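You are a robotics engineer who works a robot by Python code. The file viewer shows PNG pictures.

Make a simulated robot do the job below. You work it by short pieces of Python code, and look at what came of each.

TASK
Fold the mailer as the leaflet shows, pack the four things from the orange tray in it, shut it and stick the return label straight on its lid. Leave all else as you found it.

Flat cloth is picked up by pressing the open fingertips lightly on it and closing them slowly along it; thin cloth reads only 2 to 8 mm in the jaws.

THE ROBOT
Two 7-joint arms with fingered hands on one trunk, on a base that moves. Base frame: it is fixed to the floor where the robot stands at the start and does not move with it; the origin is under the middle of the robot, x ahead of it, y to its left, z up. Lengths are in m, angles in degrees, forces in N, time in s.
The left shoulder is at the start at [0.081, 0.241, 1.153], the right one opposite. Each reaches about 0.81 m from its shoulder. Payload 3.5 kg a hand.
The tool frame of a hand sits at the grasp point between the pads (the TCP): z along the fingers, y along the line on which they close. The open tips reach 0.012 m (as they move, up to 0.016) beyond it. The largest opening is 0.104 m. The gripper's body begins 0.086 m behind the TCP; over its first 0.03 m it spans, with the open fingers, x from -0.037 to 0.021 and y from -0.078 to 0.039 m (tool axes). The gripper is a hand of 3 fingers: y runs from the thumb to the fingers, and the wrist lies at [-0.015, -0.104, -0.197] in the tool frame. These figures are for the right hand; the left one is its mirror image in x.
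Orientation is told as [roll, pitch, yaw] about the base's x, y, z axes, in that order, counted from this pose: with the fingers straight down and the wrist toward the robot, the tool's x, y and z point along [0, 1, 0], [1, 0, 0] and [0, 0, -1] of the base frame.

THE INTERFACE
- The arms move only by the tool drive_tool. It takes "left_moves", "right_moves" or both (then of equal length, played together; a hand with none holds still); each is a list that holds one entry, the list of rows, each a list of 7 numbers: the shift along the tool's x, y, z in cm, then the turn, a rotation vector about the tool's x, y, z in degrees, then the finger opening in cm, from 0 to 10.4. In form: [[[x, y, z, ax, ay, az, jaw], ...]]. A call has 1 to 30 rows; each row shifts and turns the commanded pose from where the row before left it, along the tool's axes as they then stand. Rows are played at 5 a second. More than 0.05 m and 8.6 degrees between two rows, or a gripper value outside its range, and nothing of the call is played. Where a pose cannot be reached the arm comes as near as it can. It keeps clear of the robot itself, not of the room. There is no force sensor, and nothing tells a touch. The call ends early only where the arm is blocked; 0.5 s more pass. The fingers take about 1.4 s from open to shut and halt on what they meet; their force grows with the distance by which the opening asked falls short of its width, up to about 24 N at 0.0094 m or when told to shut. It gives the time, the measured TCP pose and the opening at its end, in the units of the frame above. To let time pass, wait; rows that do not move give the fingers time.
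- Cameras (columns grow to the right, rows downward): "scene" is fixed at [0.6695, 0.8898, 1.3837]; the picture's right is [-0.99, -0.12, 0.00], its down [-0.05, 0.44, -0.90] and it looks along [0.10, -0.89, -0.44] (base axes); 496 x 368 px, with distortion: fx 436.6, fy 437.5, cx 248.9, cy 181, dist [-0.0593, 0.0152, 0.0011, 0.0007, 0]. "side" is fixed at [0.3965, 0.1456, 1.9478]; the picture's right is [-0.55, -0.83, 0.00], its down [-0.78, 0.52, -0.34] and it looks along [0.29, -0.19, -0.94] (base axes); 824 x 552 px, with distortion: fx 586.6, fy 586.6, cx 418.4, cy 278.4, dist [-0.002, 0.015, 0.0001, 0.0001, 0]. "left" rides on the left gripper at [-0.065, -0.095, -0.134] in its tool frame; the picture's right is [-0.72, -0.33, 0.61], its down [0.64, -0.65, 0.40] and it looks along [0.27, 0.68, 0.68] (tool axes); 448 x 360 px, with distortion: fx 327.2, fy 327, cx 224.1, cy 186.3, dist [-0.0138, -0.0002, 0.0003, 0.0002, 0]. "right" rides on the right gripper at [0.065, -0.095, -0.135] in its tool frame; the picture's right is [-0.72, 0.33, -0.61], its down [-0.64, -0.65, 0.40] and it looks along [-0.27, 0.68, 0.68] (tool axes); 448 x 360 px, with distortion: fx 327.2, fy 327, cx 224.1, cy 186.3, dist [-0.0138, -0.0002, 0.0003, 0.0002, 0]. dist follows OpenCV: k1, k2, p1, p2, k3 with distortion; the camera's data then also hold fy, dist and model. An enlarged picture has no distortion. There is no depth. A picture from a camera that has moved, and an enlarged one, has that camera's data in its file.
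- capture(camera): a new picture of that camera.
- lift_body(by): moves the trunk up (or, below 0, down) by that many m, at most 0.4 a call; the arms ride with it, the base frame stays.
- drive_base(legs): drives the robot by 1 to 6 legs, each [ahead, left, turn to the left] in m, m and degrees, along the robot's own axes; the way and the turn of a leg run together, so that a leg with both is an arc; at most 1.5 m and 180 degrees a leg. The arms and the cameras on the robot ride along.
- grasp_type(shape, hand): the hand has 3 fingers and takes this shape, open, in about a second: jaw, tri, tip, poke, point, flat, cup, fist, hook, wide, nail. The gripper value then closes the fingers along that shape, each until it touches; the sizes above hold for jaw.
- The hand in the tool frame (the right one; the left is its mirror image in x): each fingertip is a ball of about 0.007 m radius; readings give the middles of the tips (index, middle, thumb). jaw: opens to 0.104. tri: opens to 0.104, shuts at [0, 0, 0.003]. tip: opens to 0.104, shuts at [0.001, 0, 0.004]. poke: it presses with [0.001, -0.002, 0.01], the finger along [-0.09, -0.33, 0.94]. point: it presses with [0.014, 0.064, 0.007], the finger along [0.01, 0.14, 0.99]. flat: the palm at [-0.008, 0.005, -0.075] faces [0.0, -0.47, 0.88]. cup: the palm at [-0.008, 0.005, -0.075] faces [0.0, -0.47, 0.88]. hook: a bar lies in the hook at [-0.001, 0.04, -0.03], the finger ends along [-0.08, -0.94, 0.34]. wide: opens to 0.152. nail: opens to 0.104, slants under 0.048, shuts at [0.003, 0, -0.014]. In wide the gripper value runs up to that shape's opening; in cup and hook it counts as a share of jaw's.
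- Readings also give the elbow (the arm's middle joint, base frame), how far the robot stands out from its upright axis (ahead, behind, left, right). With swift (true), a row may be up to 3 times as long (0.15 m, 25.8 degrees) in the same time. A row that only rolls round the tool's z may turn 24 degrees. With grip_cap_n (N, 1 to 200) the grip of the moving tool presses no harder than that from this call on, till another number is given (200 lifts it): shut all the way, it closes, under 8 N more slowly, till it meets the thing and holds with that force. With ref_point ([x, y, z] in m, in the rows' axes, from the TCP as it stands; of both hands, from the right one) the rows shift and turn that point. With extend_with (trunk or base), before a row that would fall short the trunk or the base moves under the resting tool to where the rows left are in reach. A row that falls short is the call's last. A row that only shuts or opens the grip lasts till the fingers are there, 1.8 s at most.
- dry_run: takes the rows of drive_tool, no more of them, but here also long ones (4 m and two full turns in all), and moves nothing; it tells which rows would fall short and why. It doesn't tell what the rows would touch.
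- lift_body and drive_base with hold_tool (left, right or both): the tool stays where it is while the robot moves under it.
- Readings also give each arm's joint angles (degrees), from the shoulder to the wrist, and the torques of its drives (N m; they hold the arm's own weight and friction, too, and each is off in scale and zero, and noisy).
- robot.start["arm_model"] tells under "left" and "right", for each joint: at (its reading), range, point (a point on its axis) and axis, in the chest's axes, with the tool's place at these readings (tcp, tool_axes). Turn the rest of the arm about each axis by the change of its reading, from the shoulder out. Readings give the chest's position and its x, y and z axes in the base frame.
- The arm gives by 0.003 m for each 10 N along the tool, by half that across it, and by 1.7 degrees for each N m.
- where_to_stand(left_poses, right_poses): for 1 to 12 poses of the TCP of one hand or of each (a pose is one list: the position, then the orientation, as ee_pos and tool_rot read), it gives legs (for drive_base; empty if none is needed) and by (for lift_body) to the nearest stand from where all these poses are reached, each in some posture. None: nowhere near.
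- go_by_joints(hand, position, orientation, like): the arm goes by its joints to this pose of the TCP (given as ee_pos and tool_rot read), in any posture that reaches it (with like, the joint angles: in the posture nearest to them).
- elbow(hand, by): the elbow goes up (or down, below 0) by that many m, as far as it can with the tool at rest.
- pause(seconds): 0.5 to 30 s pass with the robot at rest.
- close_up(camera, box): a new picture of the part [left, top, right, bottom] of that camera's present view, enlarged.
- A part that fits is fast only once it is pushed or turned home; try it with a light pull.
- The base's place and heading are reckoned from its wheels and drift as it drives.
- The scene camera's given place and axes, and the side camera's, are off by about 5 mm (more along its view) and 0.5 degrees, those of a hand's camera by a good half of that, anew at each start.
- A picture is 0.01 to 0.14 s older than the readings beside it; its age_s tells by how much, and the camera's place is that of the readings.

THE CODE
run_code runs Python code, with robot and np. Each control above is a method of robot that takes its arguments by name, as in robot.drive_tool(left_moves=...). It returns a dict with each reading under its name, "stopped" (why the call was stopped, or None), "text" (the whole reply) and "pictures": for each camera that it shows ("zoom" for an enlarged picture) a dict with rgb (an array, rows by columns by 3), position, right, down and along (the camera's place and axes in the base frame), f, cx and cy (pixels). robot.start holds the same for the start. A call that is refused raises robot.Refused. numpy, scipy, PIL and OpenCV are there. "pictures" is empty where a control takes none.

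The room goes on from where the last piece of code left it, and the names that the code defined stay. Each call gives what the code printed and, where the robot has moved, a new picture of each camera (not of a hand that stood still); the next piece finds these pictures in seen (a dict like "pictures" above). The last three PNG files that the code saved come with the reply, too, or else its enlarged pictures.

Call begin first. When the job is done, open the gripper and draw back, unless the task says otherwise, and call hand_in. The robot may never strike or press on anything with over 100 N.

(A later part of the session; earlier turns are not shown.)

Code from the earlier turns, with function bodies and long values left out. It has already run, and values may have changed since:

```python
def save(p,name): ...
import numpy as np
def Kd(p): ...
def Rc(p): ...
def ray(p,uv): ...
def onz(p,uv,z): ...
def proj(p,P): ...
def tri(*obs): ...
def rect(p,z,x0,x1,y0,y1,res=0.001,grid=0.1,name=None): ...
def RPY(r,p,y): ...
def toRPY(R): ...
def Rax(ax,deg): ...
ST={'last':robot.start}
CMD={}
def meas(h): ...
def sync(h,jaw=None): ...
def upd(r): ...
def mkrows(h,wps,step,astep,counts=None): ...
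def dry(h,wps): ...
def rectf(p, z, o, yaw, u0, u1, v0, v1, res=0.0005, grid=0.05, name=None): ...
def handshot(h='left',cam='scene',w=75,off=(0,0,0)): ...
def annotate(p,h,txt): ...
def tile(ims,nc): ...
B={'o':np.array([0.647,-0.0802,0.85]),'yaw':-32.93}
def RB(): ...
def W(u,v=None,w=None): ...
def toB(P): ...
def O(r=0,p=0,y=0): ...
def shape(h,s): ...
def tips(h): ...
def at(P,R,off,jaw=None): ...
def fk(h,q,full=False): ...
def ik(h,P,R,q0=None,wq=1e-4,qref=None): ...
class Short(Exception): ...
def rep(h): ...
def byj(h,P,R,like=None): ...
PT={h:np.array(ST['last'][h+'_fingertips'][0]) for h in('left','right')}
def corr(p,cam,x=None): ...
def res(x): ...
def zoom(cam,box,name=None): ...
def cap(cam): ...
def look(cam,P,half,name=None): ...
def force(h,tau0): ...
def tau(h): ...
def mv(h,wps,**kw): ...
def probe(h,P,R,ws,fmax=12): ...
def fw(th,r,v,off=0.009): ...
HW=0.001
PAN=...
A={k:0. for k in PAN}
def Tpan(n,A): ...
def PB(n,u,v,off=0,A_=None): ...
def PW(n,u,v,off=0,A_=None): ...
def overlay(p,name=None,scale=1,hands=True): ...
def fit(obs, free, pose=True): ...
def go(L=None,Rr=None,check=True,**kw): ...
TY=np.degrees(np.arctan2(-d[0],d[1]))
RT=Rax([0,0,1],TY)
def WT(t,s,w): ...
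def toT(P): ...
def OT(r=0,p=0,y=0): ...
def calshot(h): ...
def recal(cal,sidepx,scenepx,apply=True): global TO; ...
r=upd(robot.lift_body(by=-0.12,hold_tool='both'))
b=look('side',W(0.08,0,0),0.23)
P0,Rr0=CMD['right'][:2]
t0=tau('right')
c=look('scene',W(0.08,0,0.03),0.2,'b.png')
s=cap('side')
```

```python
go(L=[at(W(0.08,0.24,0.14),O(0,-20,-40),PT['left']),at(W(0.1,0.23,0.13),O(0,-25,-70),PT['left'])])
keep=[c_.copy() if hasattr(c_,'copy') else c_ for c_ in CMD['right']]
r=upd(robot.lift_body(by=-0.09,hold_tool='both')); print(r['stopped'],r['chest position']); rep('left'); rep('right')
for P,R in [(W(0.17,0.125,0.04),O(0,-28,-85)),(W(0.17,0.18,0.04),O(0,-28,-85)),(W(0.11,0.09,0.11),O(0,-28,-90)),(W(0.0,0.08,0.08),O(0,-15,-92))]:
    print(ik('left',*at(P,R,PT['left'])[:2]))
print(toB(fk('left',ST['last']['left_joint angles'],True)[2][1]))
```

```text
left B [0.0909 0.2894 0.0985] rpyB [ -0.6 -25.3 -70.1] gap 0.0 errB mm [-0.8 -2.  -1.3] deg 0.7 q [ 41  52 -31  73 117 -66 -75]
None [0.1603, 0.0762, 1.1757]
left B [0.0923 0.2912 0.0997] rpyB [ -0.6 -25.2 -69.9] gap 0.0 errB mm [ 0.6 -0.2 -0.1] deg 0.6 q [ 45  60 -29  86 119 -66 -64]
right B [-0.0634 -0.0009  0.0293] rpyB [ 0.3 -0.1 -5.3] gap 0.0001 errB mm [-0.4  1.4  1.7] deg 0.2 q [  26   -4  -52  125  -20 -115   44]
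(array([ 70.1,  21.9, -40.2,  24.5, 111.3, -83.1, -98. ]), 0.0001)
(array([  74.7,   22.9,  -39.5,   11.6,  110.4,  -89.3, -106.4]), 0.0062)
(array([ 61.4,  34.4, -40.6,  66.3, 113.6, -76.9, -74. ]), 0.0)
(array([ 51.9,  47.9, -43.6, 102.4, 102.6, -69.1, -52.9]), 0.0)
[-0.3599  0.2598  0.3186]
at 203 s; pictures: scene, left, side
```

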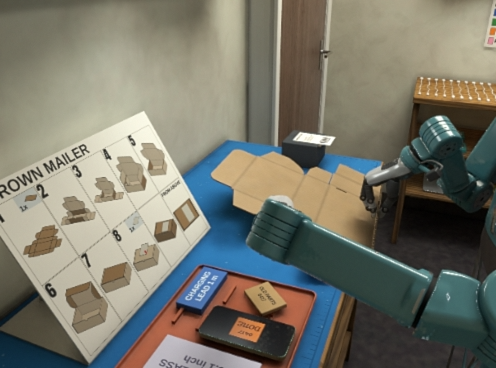

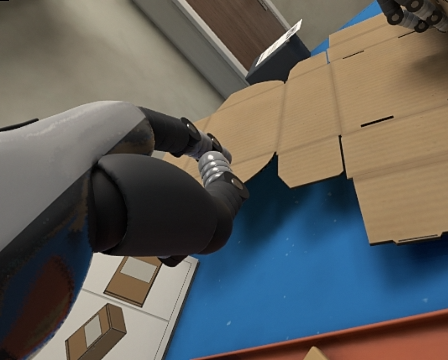

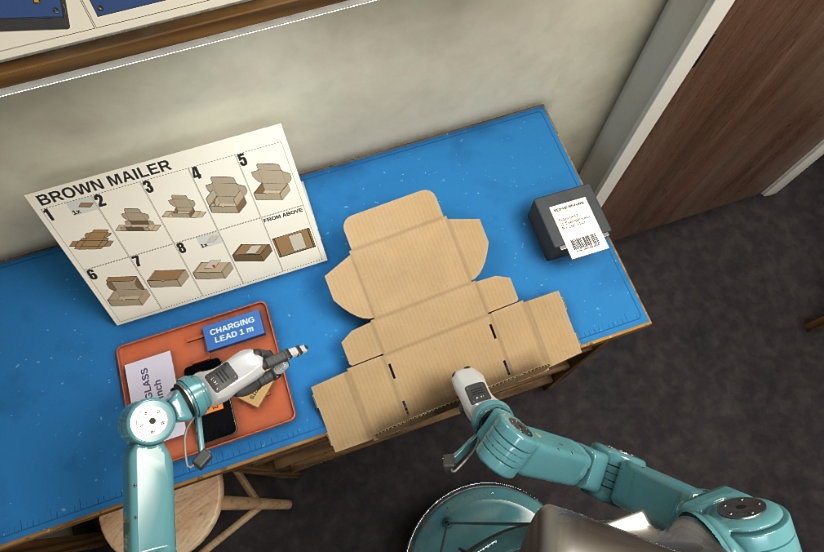

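```python
s=zoom('side',[180,200,480,420],'a.png'); c=zoom('scene',[150,140,330,360],'b.png'); c2=zoom('scene',[110,250,330,368],'c.png')
```

```text
at 203 s; pictures: a.png, b.png, c.png
```

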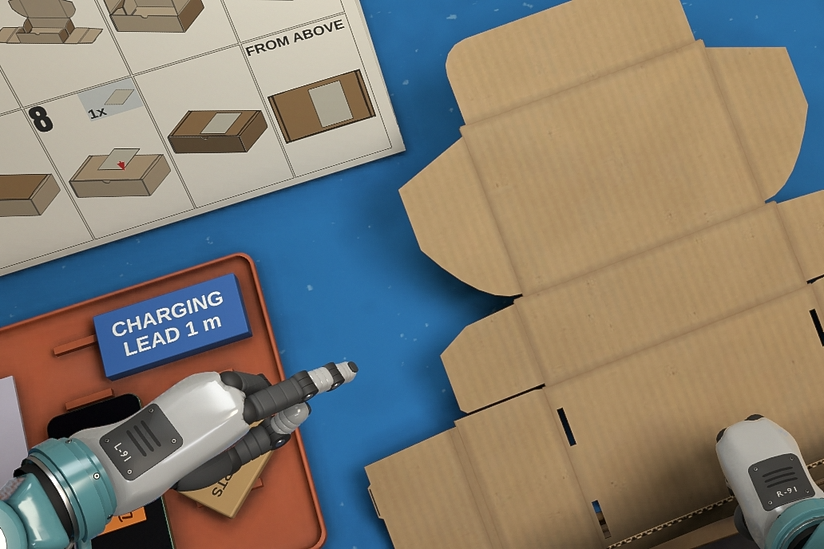

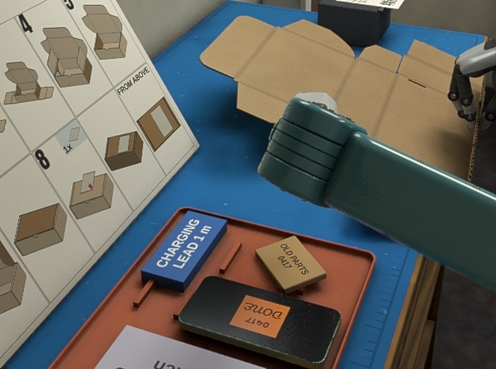

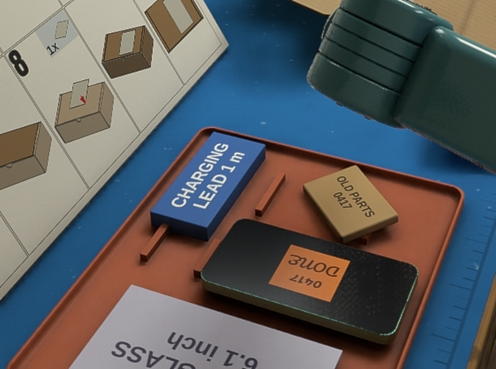

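```python
for nm,a_,b_ in [('wingLfar',(399,190),(237,107)),('lidfarL',(460,127),(235,81)),('wingRfar',(786,47),(305,19)),('lidhingeR',(771,202),(357,60))]:
    X,er=tri((s,a_),(c,b_)); print(nm,toB(X),er)
for nm,a_,b_ in [('lead1',(234,273),(216,131)),('lead2',(247,323),(267,143)),('lead3',(94,318),(149,211)),('parts',(232,517),(397,215)),('leaflet',(404,152),(228,52))]:
    X,er=tri((s,a_),(c2,b_)); print(nm,toB(X),toT(X),er)
print(toB(onz(s,(419,249),0.854+0.075)))
```

```text
wingLfar [0.2298 0.1565 0.0823] [0.0018, 0.0018]
lidfarL [0.2562 0.0984 0.0889] [0.0001, 0.0001]
wingRfar [ 0.2282 -0.1531  0.0891] [0.0002, 0.0002]
lidhingeR [ 0.1281 -0.1013  0.0522] [0.0002, 0.0002]
lead1 [0.2375 0.2965 0.0164] [0.2514 0.7064 0.0164] [0.0009, 0.0009]
lead2 [0.1922 0.2978 0.0171] [0.2061 0.7049 0.0171] [0.0022, 0.0022]
lead3 [0.2443 0.406  0.0145] [0.2516 0.816  0.0145] [0.0025, 0.0025]
parts [0.0606 0.3494 0.0159] [0.0717 0.7483 0.0159] [0.0013, 0.0013]
leaflet [ 0.2934  0.1438 -0.004 ] [ 0.3165  0.5573 -0.004 ] [0.0006, 0.0006]
[0.1819 0.1573 0.075 ]
at 203 s; pictures: none, as the robot has not moved
```

```python
Rl=O(0,-35,-76)
go(L=[at(W(0.155,0.2,0.10),Rl,PT['left']),at(W(0.165,0.18,0.045),Rl,PT['left']),at(W(0.178,0.128,0.045),Rl,PT['left'])],step=0.012)
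print(toB(tips('left')))
look('side',W(0.12,0.1,0.05),0.13,'a.png'); look('left',W(0.17,0.13,0.05),0.06,'b.png');
```

```text
left B [0.178  0.1837 0.0034] rpyB [ -0.4 -35.3 -75.7] gap 0.0959 errB mm [ 0.4 -0.3 -1.3] deg 0.4 q [ 58  27 -32  42 115 -73 -91]
[[0.1768 0.1315 0.0392]
 [0.1783 0.2238 0.046 ]
 [0.1636 0.1697 0.0433]]
at 207 s; pictures: scene, left, side, a.png, b.png
```

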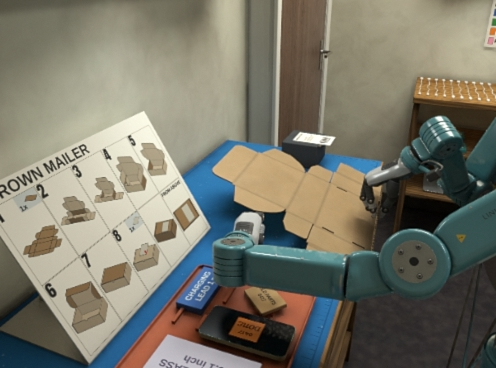

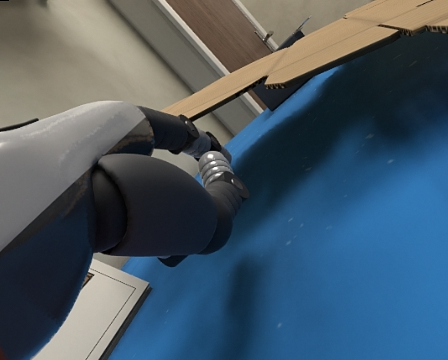

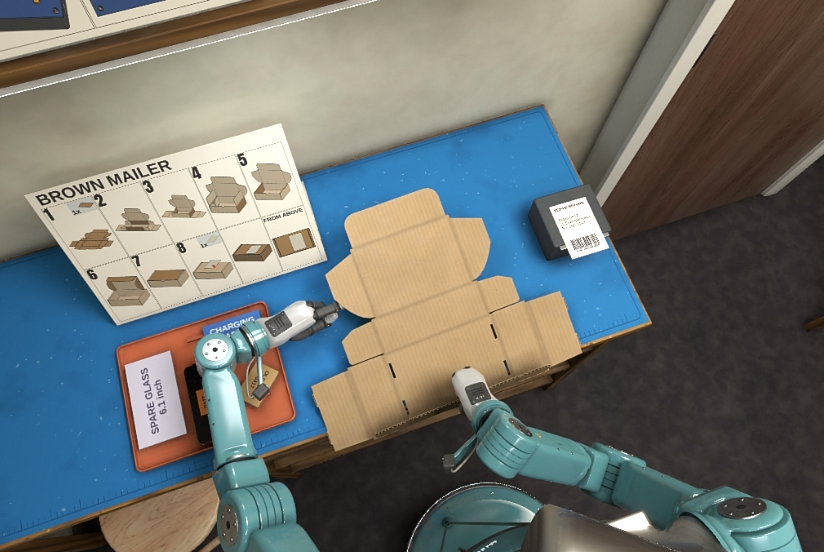

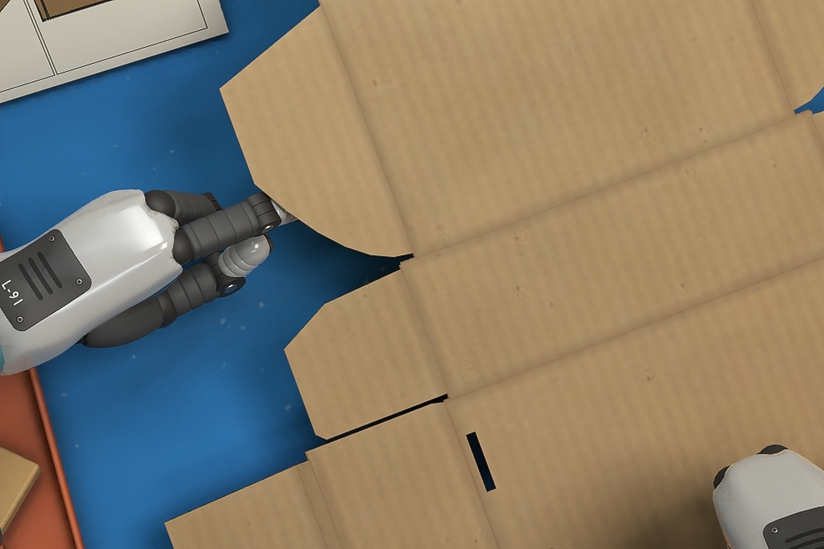

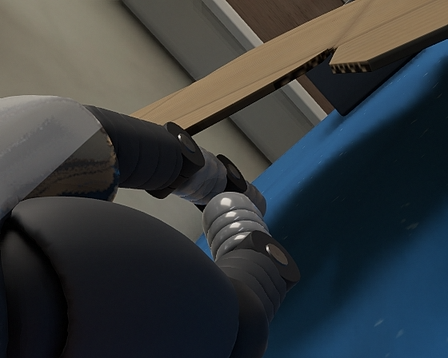

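```python
PT['left']=np.array(ST['last']['left_fingertips'][0])
Rl=O(0,-40,-78)
go(L=[at(W(0.184,0.121,0.05),Rl,PT['left'])],step=0.005)
P0,Rr0=CMD['right'][:2]; piv=P0-np.array([0,0,0.04]); Rp=Rax(RB()@[0,1,0],-15)
go(Rr=[(piv+Rp@(P0-piv)+[0,0,0.004]+RB()@[-0.003,0,0],Rp@Rr0)],astep=3)
go(Rr=[(None,None,3)])
look('side',W(0.08,0.03,0.05),0.2,'a.png');
```

```text
left B [0.1869 0.1691 0.0085] rpyB [ -0.4 -40.5 -77.8] gap 0.0959 errB mm [-1.1 -1.  -1.8] deg 0.6 q [  64   21  -31   25  117  -80 -101]
DRY right right hand would fall short: row 1 (row 1: the arm would meet the robot's body; short by 0.005 m and 6.0 degrees; the last pose is in reach with the trunk moved by 0.1 m; with extend_with the robot looks for a place from which the rows are in reach)
right fingertips at the last pose, as now bent (base frame): [[0.469, -0.012, 0.88], [0.466, -0.027, 0.883], [0.456, -0.013, 0.878]]
Traceback (most recent call last):
  File "code41", line 6, in <module>
    go(Rr=[(piv+Rp@(P0-piv)+[0,0,0.004]+RB()@[-0.003,0,0],Rp@Rr0)],astep=3)
    ~~^^^^^^^^^^^^^^^^^^^^^^^^^^^^^^^^^^^^^^^^^^^^^^^^^^^^^^^^^^^^^^^^^^^^^
  File "code30", line 12, in go
    print('DRY',h,t); raise Short()
                      ^^^^^^^^^^^^^
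Short
at 208 s; pictures: scene, left, side
```

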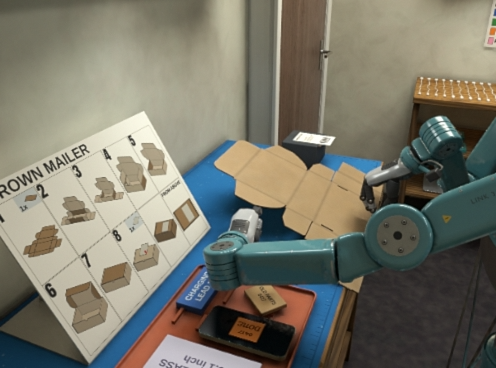

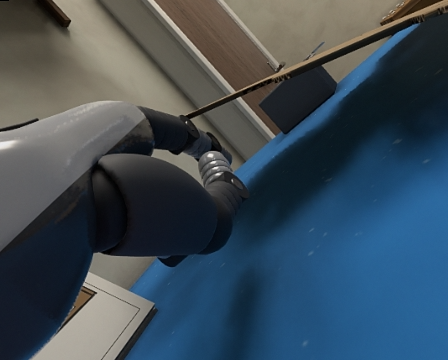

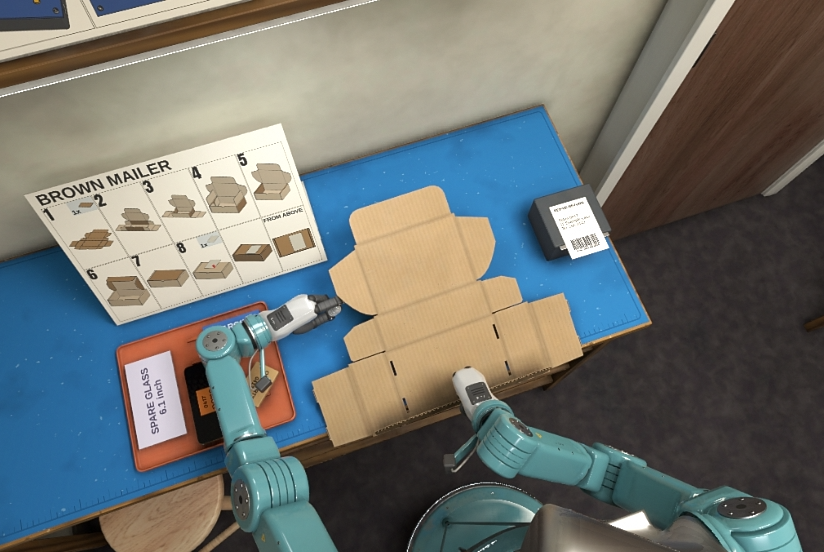

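```python
Rp=Rax(RB()@[0,1,0],-6)
go(Rr=[(piv+Rp@(P0-piv)+[0,0,0.004]+RB()@[-0.003,0,0],Rp@Rr0)],astep=3)
go(Rr=[(None,None,3.5)])
s=look('side',W(0.08,0.03,0.05),0.22,'a.png'); look('left',W(0.17,0.13,0.06),0.06,'b.png');
```

```text
right B [-0.0702 -0.0011  0.0289] rpyB [ 0.5 -5.9 -5.5] gap 0.0001 errB mm [-0.   1.2 -2.5] deg 0.3 q [  26    0  -58  128  -25 -113   47]
right B [-0.0706 -0.001   0.0291] rpyB [ 0.4 -5.8 -5.4] gap 0.0339 errB mm [-0.5  1.3 -2.3] deg 0.4 q [  26    0  -58  128  -25 -113   47]
at 211 s; pictures: scene, right, side, a.png, b.png
```

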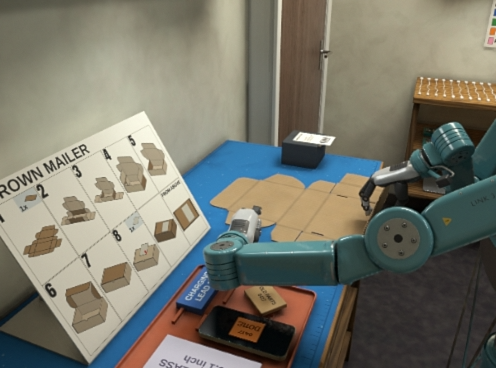

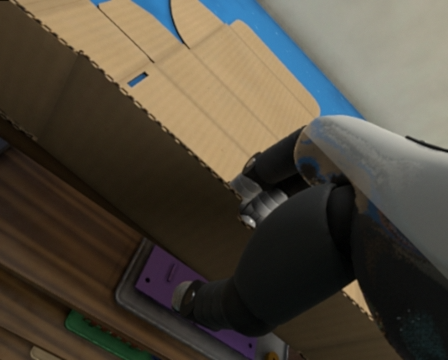

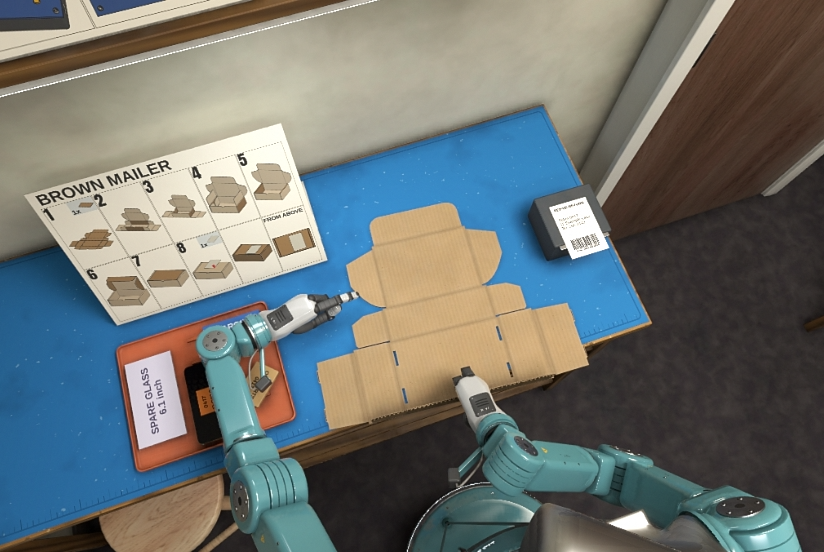

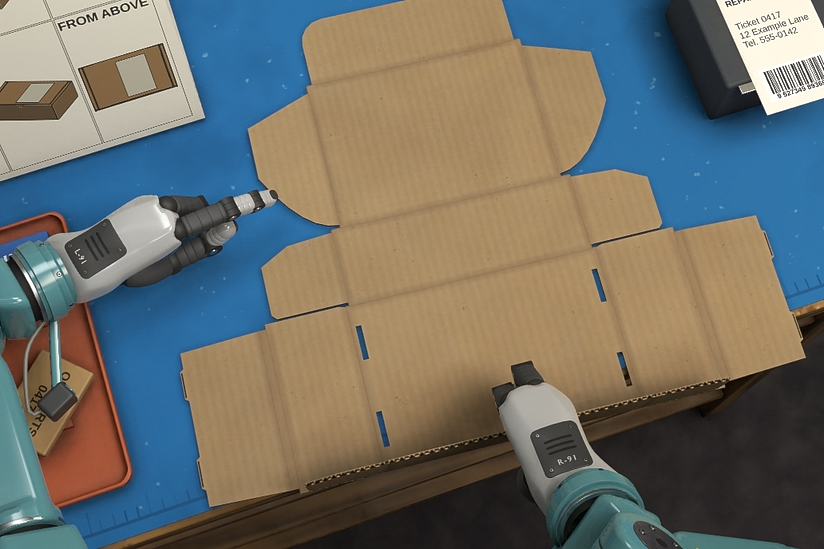

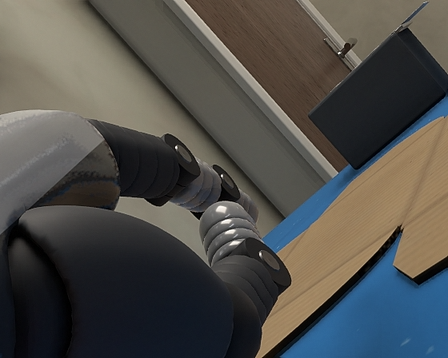

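```python
fit([(s,(599,285),'base',.0365,-.1015),(s,(625,369),'base',-.0365,-.1015),(s,(362,342),'base',.0365,.1015),(s,(383,428),'base',-.0365,.1015),(s,(248,129),'base',.243,.155),(s,(591,51),'base',.243,-.155),(s,(181,353),'base',.063,.248),(s,(804,357),'base',-.063,-.248)],[])
print(toT(B['o']),B['yaw']-TY); overlay(s,'a.png')
def RM(z,y,fr=None):
    z=np.array(z,float); z/=np.linalg.norm(z); y=np.array(y,float); y-=z*(y@z); y/=np.linalg.norm(y)
    return (RB() if fr is None else fr)@np.array([np.cross(y,z),y,z]).T
def grip_lid(th,yawin=10):
    t=np.radians(th); d=np.array([np.cos(t),0,np.sin(t)]); n=np.array([np.sin(t),0,-np.cos(t)]); a=np.radians(yawin)
    return RM(np.array([0,-1,0])*np.cos(a)+d*np.sin(a),n,RT)
for q0 in ([60,25,-30,50,110,-80,80],[60,25,-30,50,-70,80,-100],[40,30,0,60,100,-80,60]):
    q=q0
    for P,th in [((0.21,0.56,0.07),18),((0.21,0.48,0.07),18),((0.18,0.48,0.095),60),((0.11,0.48,0.11),100)]:
        q,e_=ik('left',WT(*P),grip_lid(th),q0=q); print(th,q,e_,toT(fk('left',q,True)[2][3]))
```

```text
B [ 0.5435 -0.042   0.854 ] -20.31 {} res mm [0.6 0.3 0.3 0.6 0.2 0.6 0.7 1.4]
[0.0396 0.3857 0.    ] -4.164631912710341
18 [ 52.1  33.9 -32.7  67.9  96.5 -65.6  93.7] 0.0 [-0.1463  0.7883  0.1453]
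18 [ 52.6  27.7 -37.3  73.   88.9 -59.5 103.4] 0.0 [-0.1345  0.7578  0.1344]
60 [ 33.9  26.1 -24.5  87.3  91.4 -38.4  61.6] 0.0 [-0.2007  0.7547  0.0783]
100 [ 18.3   8.9  -2.5  90.  110.1 -51.   -1.8] 0.0 [-0.2637  0.6779  0.0279]
18 [ 52.1  33.9 -32.7  67.9 -83.5  65.6 -86.3] 0.0 [-0.1463  0.7883  0.1453]
18 [ 52.6  27.7 -37.3  72.9 -91.1  59.5 -76.6] 0.0 [-0.1345  0.7578  0.1344]
60 [  33.9   26.1  -24.5   87.2  -88.6   38.4 -118.4] 0.0 [-0.2007  0.7547  0.0783]
100 [  18.3   -3.4   10.8   94.7  -90.    63.5 -170. ] 0.0158 [-0.2634  0.62    0.0246]
18 [ 47.4  24.2 -13.8  67.9  80.5 -76.9  93.4] 0.0 [-0.1463  0.7503  0.1174]
18 [ 46.8  17.6 -18.4  73.   73.8 -71.7 101.4] 0.0 [-0.1411  0.7155  0.1052]
60 [ 30.1  14.5  -9.4  87.3  79.6 -51.4  60.2] 0.0 [-0.2084  0.7037  0.0544]
100 [ 18.5   1.    6.   90.  100.5 -59.2   1. ] 0.0 [-0.2621  0.6408  0.0249]
at 211 s; pictures: a.png
```

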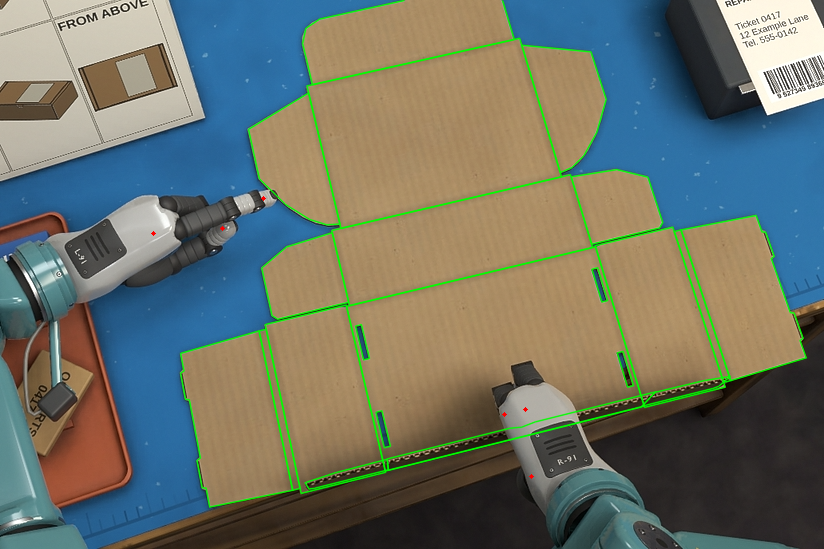

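```python
go(L=[(WT(0.17,0.6,0.06),OT(0,-30,-70)),(WT(0.12,0.6,0.2),OT(0,-10,-70))])
shape('left','jaw'); go(L=[(None,None,5)])
q,e_=ik('left',WT(0.15,0.6,0.25),grip_lid(18),q0=[60,35,-35,70,100,-65,90]); print(q,e_)
byj('left',WT(0.15,0.6,0.25),grip_lid(18),like=q)
go(Rr=[(W(-0.069,0.0,0.04),O(0,-3,0),3.5)],step=0.005)
go(Rr=[(None,None,0)],grip_cap_n=22)
```

```text
left B [0.0657 0.2195 0.1986] rpyB [ -0.1 -10.3 -65.6] gap 0.0958 errB mm [ 1.  -0.1 -1.4] deg 0.4 q [ 76  49 -44  92 101 -78 -33]
left B [0.0656 0.2194 0.1988] rpyB [ -0.3 -10.6 -65.6] gap 0.0499 errB mm [ 0.9 -0.2 -1.2] deg 0.7 q [ 76  49 -44  92 101 -78 -33]
[ 61.4  53.1 -31.   92.8 106.6 -72.8 117.2] 0.0
left B [0.0946 0.2223 0.249 ] rpyB [-99.7  72.1   4.7] gap 0.0499 errB mm [ 0.   0.5 -1. ] deg 0.3 q [ 62  54 -32  93 107 -72 117]
right B [-0.069   0.0009  0.0383] rpyB [-0.2 -2.6 -0.1] gap 0.034 errB mm [ 0.   0.9 -1.7] deg 0.5 q [  25   -6  -53  126  -27 -116   41]
right B [-0.0692  0.0008  0.0382] rpyB [-0.2 -2.9 -0.1] gap 0.0001 errB mm [-0.2  0.8 -1.8] deg 0.2 q [  25   -6  -53  126  -27 -116   41]
at 222 s; pictures: scene, right, left, side
```

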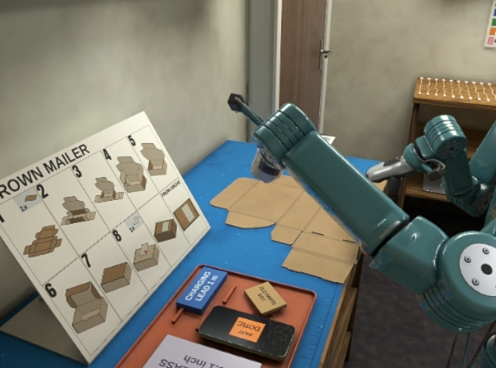

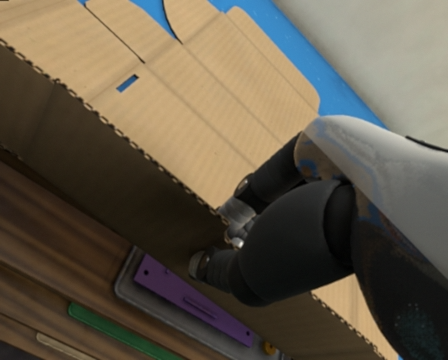

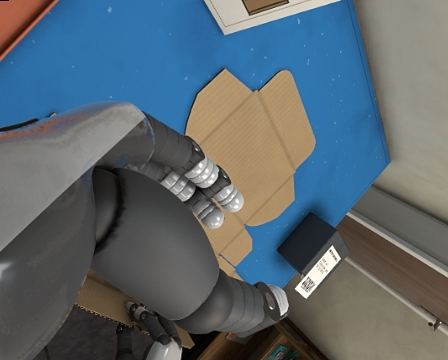

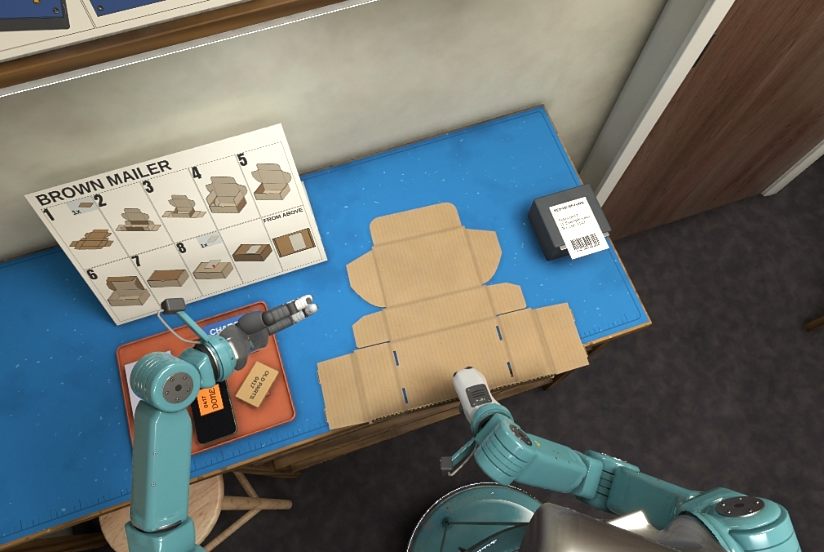

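```python
go(Rr=[(WT(-0.036,0.385,0.042),OT(0,-3,0))],step=0.004,astep=1.5)
s0=look('side',W(0.08,0.03,0.0),0.22,'a.png')
go(Rr=[(WT(-0.035,0.385,0.034),None),(WT(-0.034,0.385,0.026),OT(0,-5,0))],step=0.002)
s=look('side',W(0.08,0.03,0.05),0.22,'b.png'); c=look('left',W(0.18,0.1,0.07),0.15,'c.png')
```

```text
right B [-0.0762 -0.0058  0.0402] rpyB [-0.2 -2.9  3.9] gap 0.0001 errB mm [-0.9  0.4 -1.8] deg 0.3 q [  24   -4  -52  129  -24 -115   39]
right B [-0.0755 -0.0054  0.0278] rpyB [ 0.  -5.   4.2] gap 0.0001 errB mm [-2.1  0.6  1.8] deg 0.0 q [  25    0  -55  129  -23 -112   44]
at 225 s; pictures: scene, right, side, a.png, b.png, c.png
```

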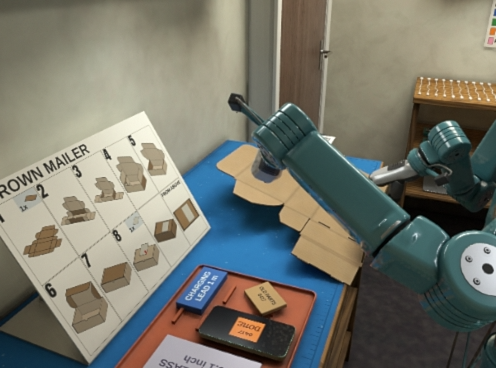

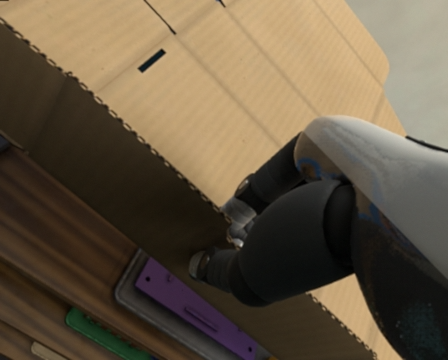

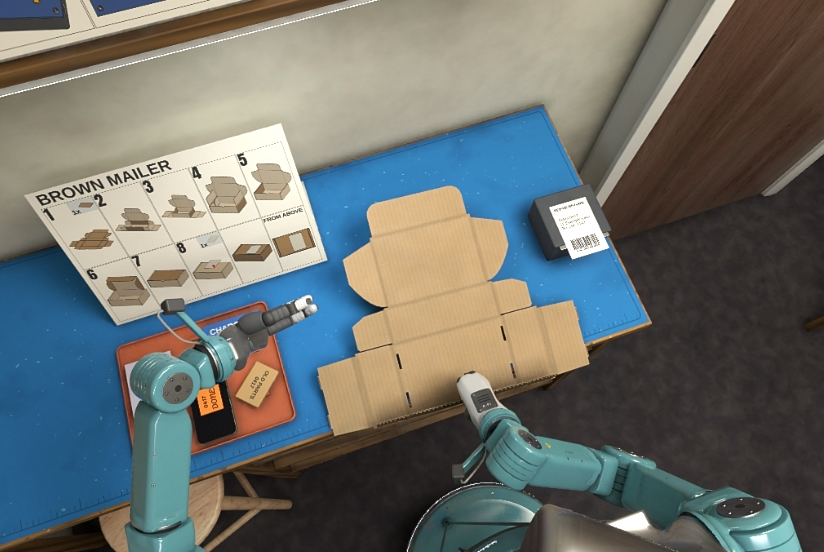

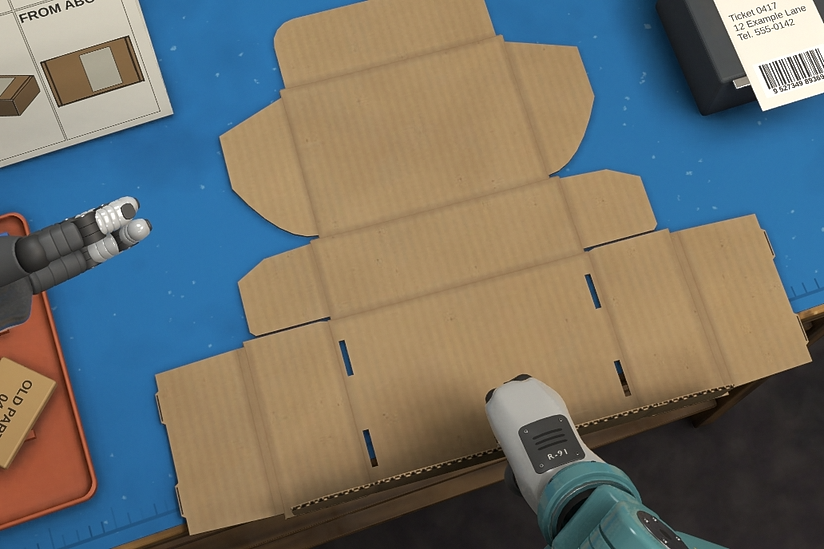

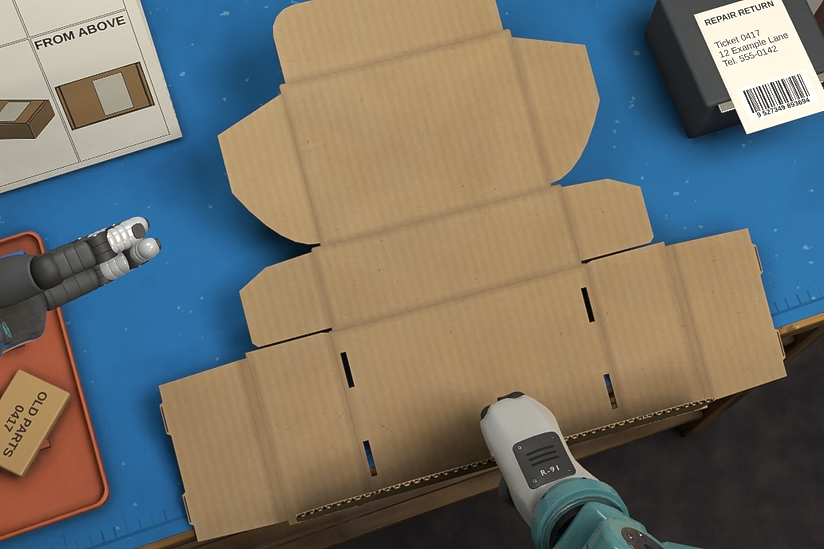

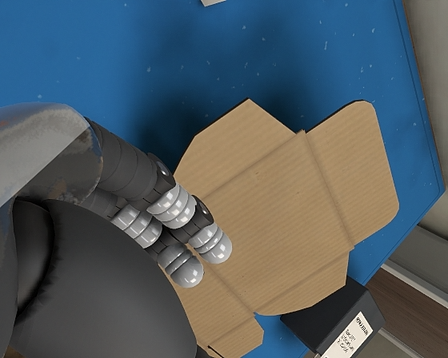

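```python
A.update(tip=0.,roll=0.,h=0.)
def Tpan(n,A):
    par,hp,ax,_=PAN[n]
    if par is None: return Rax([0,-1,0],A['tip'])@Rax([1,0,0],A['roll']),np.array([0,0,A['h']/1000])
    R,t=Tpan(par,A); Ri=Rax([ax[0],ax[1],0],A[n]); p=np.array([hp[0],hp[1],HW])
    return R@Ri,R@(p-Ri@p)+t
sc=cap('scene')
ob=[(s,(588,305),'base',.0365,-.1015),(s,(611,391),'base',-.0365,-.1015),(s,(347,369),'base',.0365,.1015),(s,(370,457),'base',-.0365,.1015),(s,(218,135),'lid',.243,.155),(s,(585,45),'lid',.243,-.155),(s,(159,385),'base',.063,.248),(s,(786,378),'base',-.063,-.248),(s,(280,84),'lid',.271,.097),(s,(510,30),'lid',.271,-.097),(c,(249,99),'lid',.243,.155),(c,(304,131),'lid',.271,.097),(sc,(233,192),'lid',.243,.155),(sc,(292,253),'base',.063,.248)]
fit(ob,['tip','roll','h','K'])
overlay(s,'a.png'); overlay(c,'b.png'); print(PB('lid',0.18,0.088),PB('lid',0.18,0.15))
```

```text
B [ 0.5352 -0.0431  0.854 ] -19.09 {'tip': 16.4, 'roll': 1.4, 'h': 12.8, 'K': 0.2} res mm [1.1 0.6 1.  1.1 1.  0.4 1.9 1.3 0.7 1.5 3.9 4.1 3.1 2.1]
[0.1717 0.0879 0.0671] [0.1712 0.1499 0.0686]
at 225 s; pictures: a.png, b.png
```

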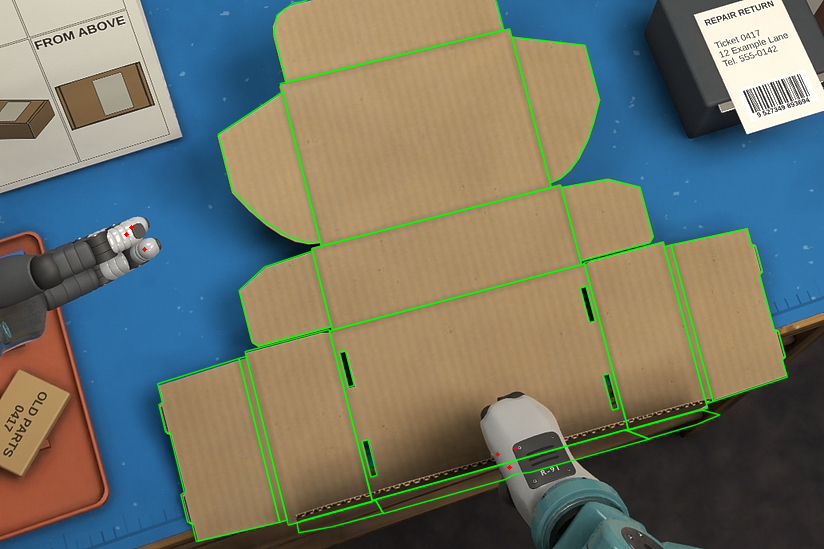

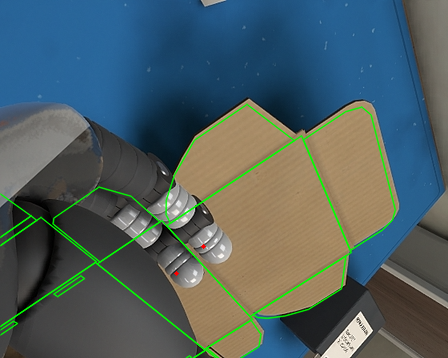

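```python
def grip_lid(th,yawin=5):
    t=np.radians(th); d=np.array([np.cos(t),0,np.sin(t)]); n=np.array([np.sin(t),0,-np.cos(t)]); a=np.radians(yawin)
    return RM(np.array([0,-1,0])*np.cos(a)+d*np.sin(a),n)
Rg=grip_lid(16.5); Pg=PW('lid',0.188,0.094)
go(L=[(Pg-Rg[:,2]*0.10+[0,0,0.08],Rg,3.5),(Pg-Rg[:,2]*0.09,Rg,3.5)],step=0.02)
overlay(cap('left'),'a.png',2)
go(L=[(Pg,Rg,3.5)],step=0.01)
overlay(cap('left'),'b.png',2); look('side',W(0.12,0.1,0.05),0.13,'c.png');
```

```text
left B [0.1709 0.1829 0.069 ] rpyB [-95.6  73.4  -0.6] gap 0.0339 errB mm [-0.8 -0.7  1.7] deg 0.2 q [ 61  31 -39  54 102 -73  84]
left B [0.179  0.0914 0.0713] rpyB [-95.4  73.4  -0.5] gap 0.0339 errB mm [-0.3 -2.6  1.7] deg 0.2 q [ 61  24 -44  60  97 -65  94]
at 230 s; pictures: scene, left, side, a.png, b.png, c.png
```

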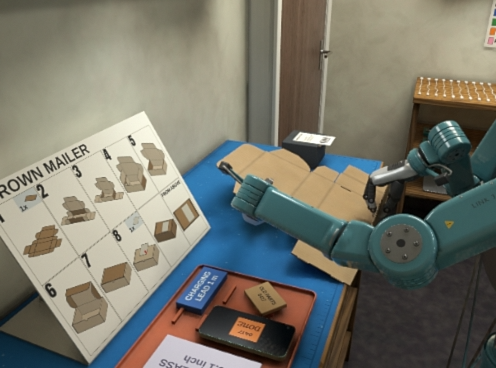

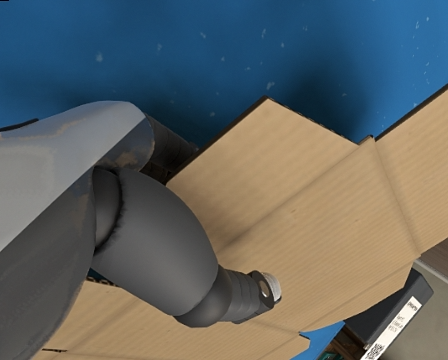

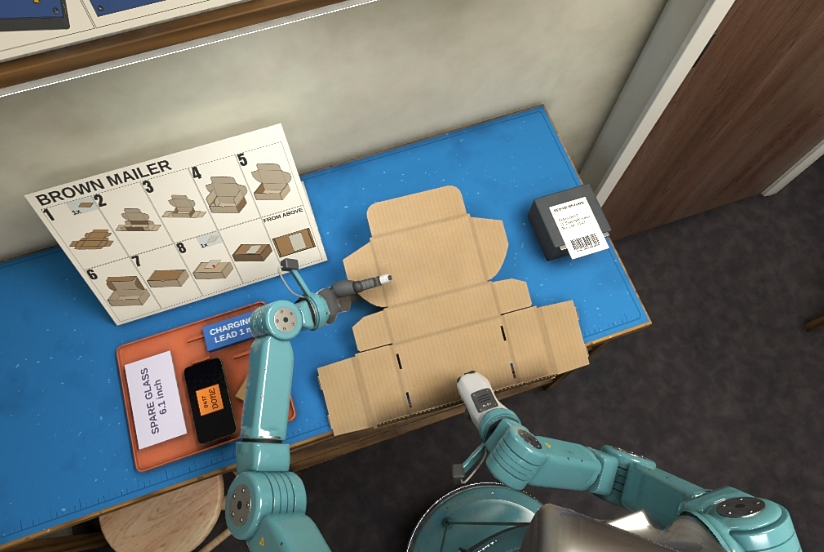

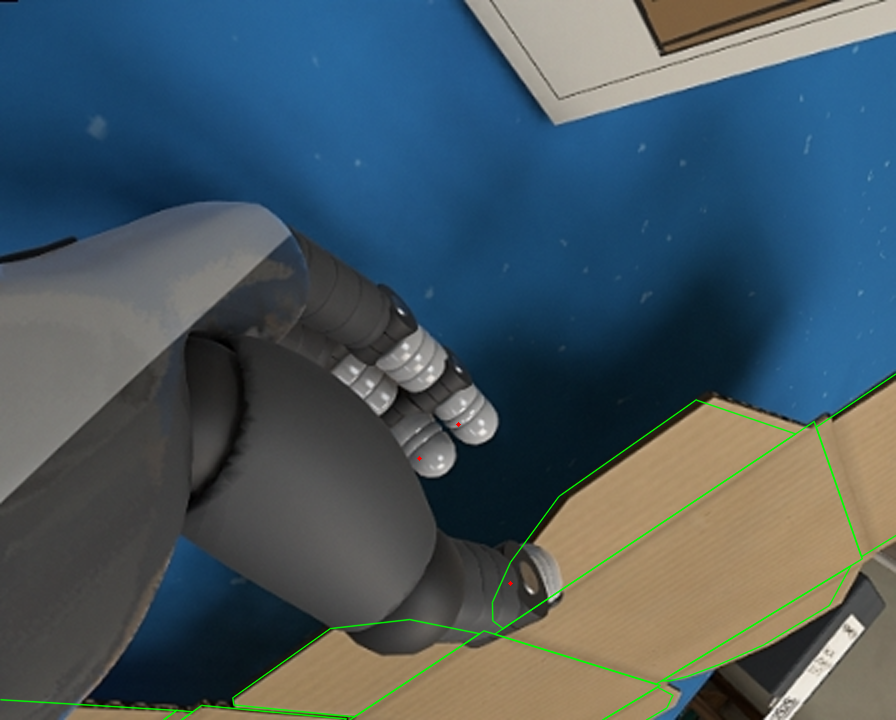

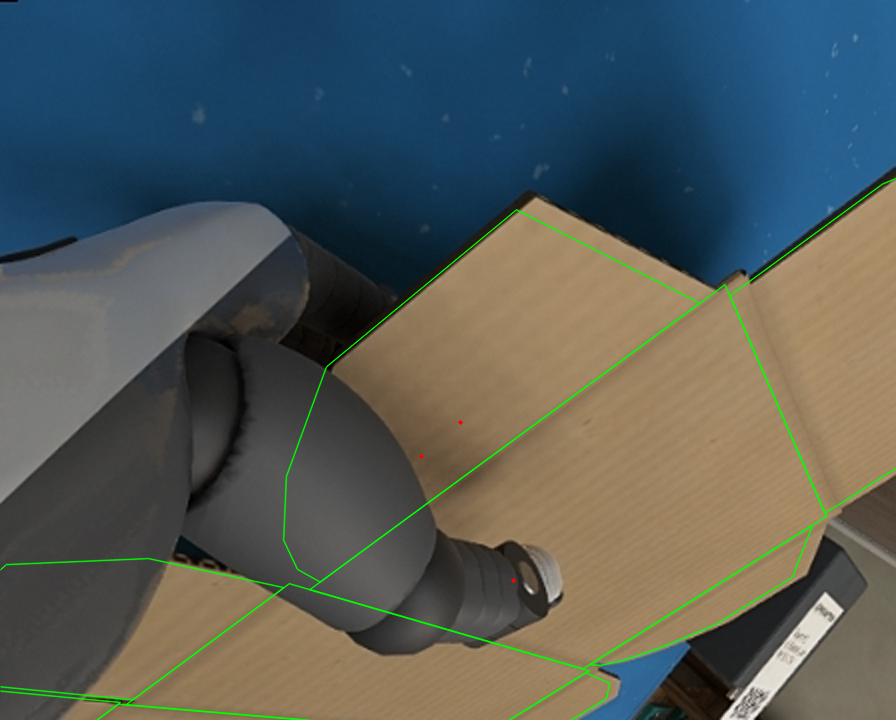

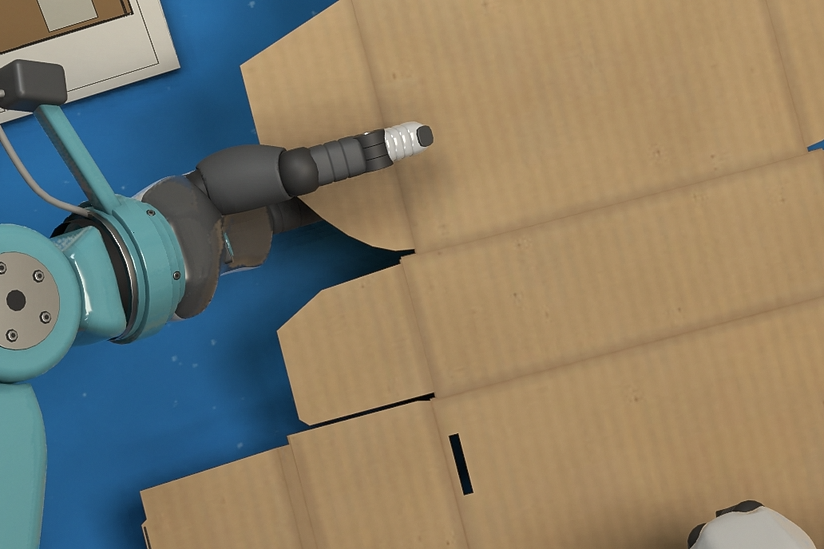

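```python
go(L=[(None,None,0)],grip_cap_n=22); print(ST['last']['left_fingertips'])
go(Rr=[(None,None,3.5)])
Rh=RB()@Rax([0,1,0],-15)@RPY(0,0,75)
go(Rr=[(W(-0.06,-0.01,0.07),O(0,-5,15)),(W(-0.03,-0.02,0.11),O(0,-5,40),5),(W(0.025,-0.02,0.075),Rh,8)],step=0.02)
s=look('side',W(0.08,0.03,0.05),0.22); overlay(s,'a.png');
```

```text
left B [0.179  0.0918 0.0711] rpyB [-95.4  73.4  -0.3] gap 0.0 errB mm [-0.2 -2.1  1.5] deg 0.2 q [ 61  24 -44  60  97 -65  94]
[[-0.0057, 0.0039, 0.0052], [0.0112, 0.006, 0.0029], [0.0005, -0.0086, 0.0027]]
right B [-0.0673 -0.0006  0.0254] rpyB [ 0.1 -4.9  2.9] gap 0.0364 errB mm [-1.3  0.2 -0.6] deg 0.1 q [  24    0  -56  129  -23 -111   44]
right B [ 0.0235 -0.02    0.0726] rpyB [-14.6  -3.7  75.8] gap 0.0792 errB mm [-1.5 -0.  -2.4] deg 0.3 q [ 48  20 -40 118  46 -85 -16]
at 237 s; pictures: scene, right, left, side, a.png
```

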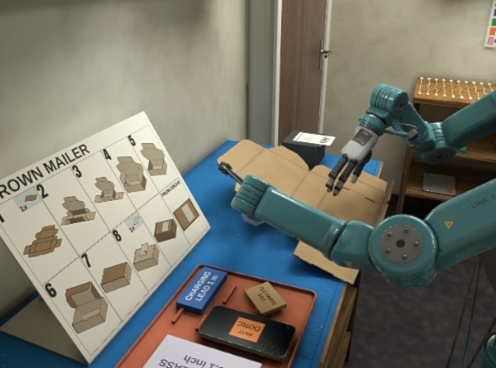

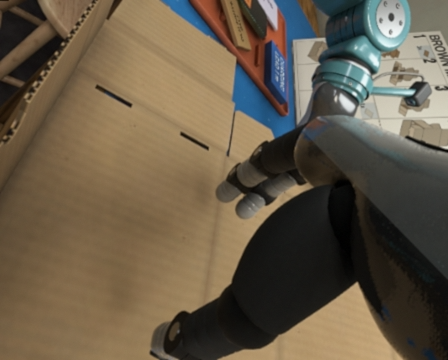

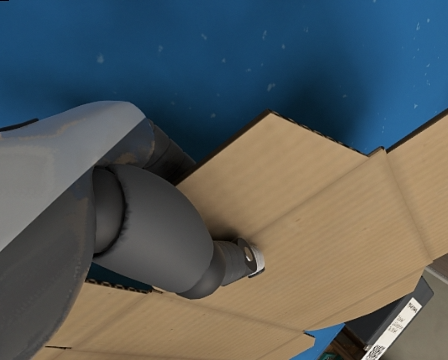

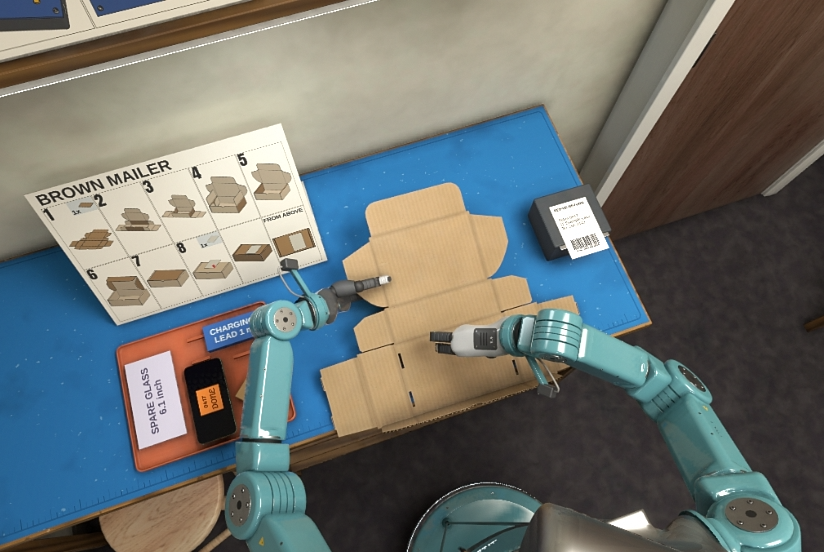

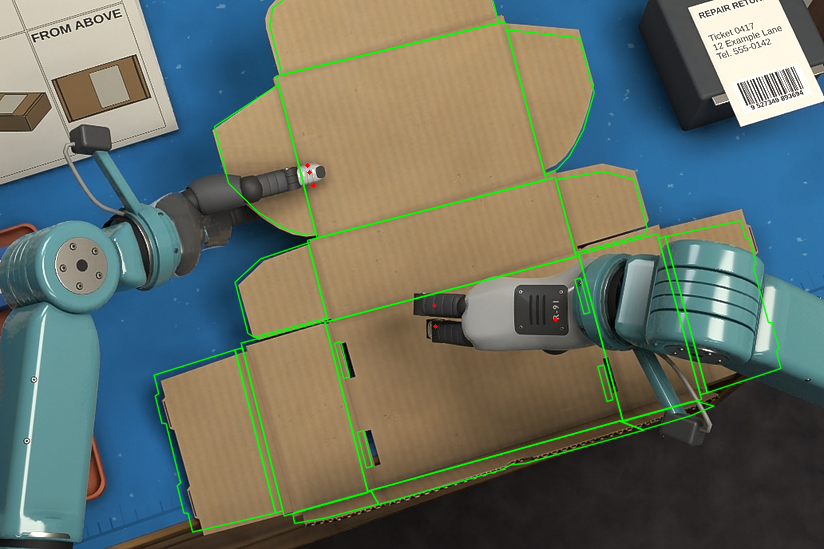

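```python
Rh=O(0,0,78)@Rax([0,1,0],-14)
A0=dict(tip=0,roll=0,h=0)
def lidpose(K,l,hand_th=None,uf=0.188,v=0.093,yawin=5):
    return (PW('lid',uf,v,0,{**A0,'K':K,'lid':l}),grip_lid(K+l if hand_th is None else hand_th,yawin))
go(Rr=[(W(0.03,-0.015,0.04),Rh,8)]); t0=tau('right')
go(L=[lidpose(35,8)],Rr=[(W(0.032,-0.015,0.009),Rh,8)],step=0.004,astep=3)
print(force('right',t0),toB(tips('right')),ST['last']['left_fingertips'])
s=look('side',W(0.08,0.03,0.05),0.22); A.update(A0,K=35,lid=8); overlay(s,'a.png');
```

```text
right B [ 0.0294 -0.0142  0.0382] rpyB [-14.   -0.1  78. ] gap 0.0793 errB mm [-0.6  0.8 -1.8] deg 0.1 q [ 47  19 -44 112  45 -83 -20]
left B [0.1603 0.0908 0.0758] rpyB [-94.8  47.2  -0.2] gap 0.0 errB mm [-1.6 -2.2  0.9] deg 0.4 q [ 49  28 -38  76  94 -48  75]
right B [ 0.0304 -0.0152  0.0128] rpyB [-13.9  -0.7  78. ] gap 0.0798 errB mm [-1.6 -0.2  3.8] deg 0.7 q [ 44  20 -45 110  44 -78 -23]
[-0.1  2.2 11.4] [[ 0.0367  0.033   0.0083]
 [ 0.05    0.0285  0.0117]
 [ 0.0211 -0.0618  0.0095]] [[-0.0062, 0.0028, 0.0037], [0.011, 0.0048, 0.0032], [0.0007, -0.0077, 0.0034]]
at 240 s; pictures: scene, right, left, side, a.png
```

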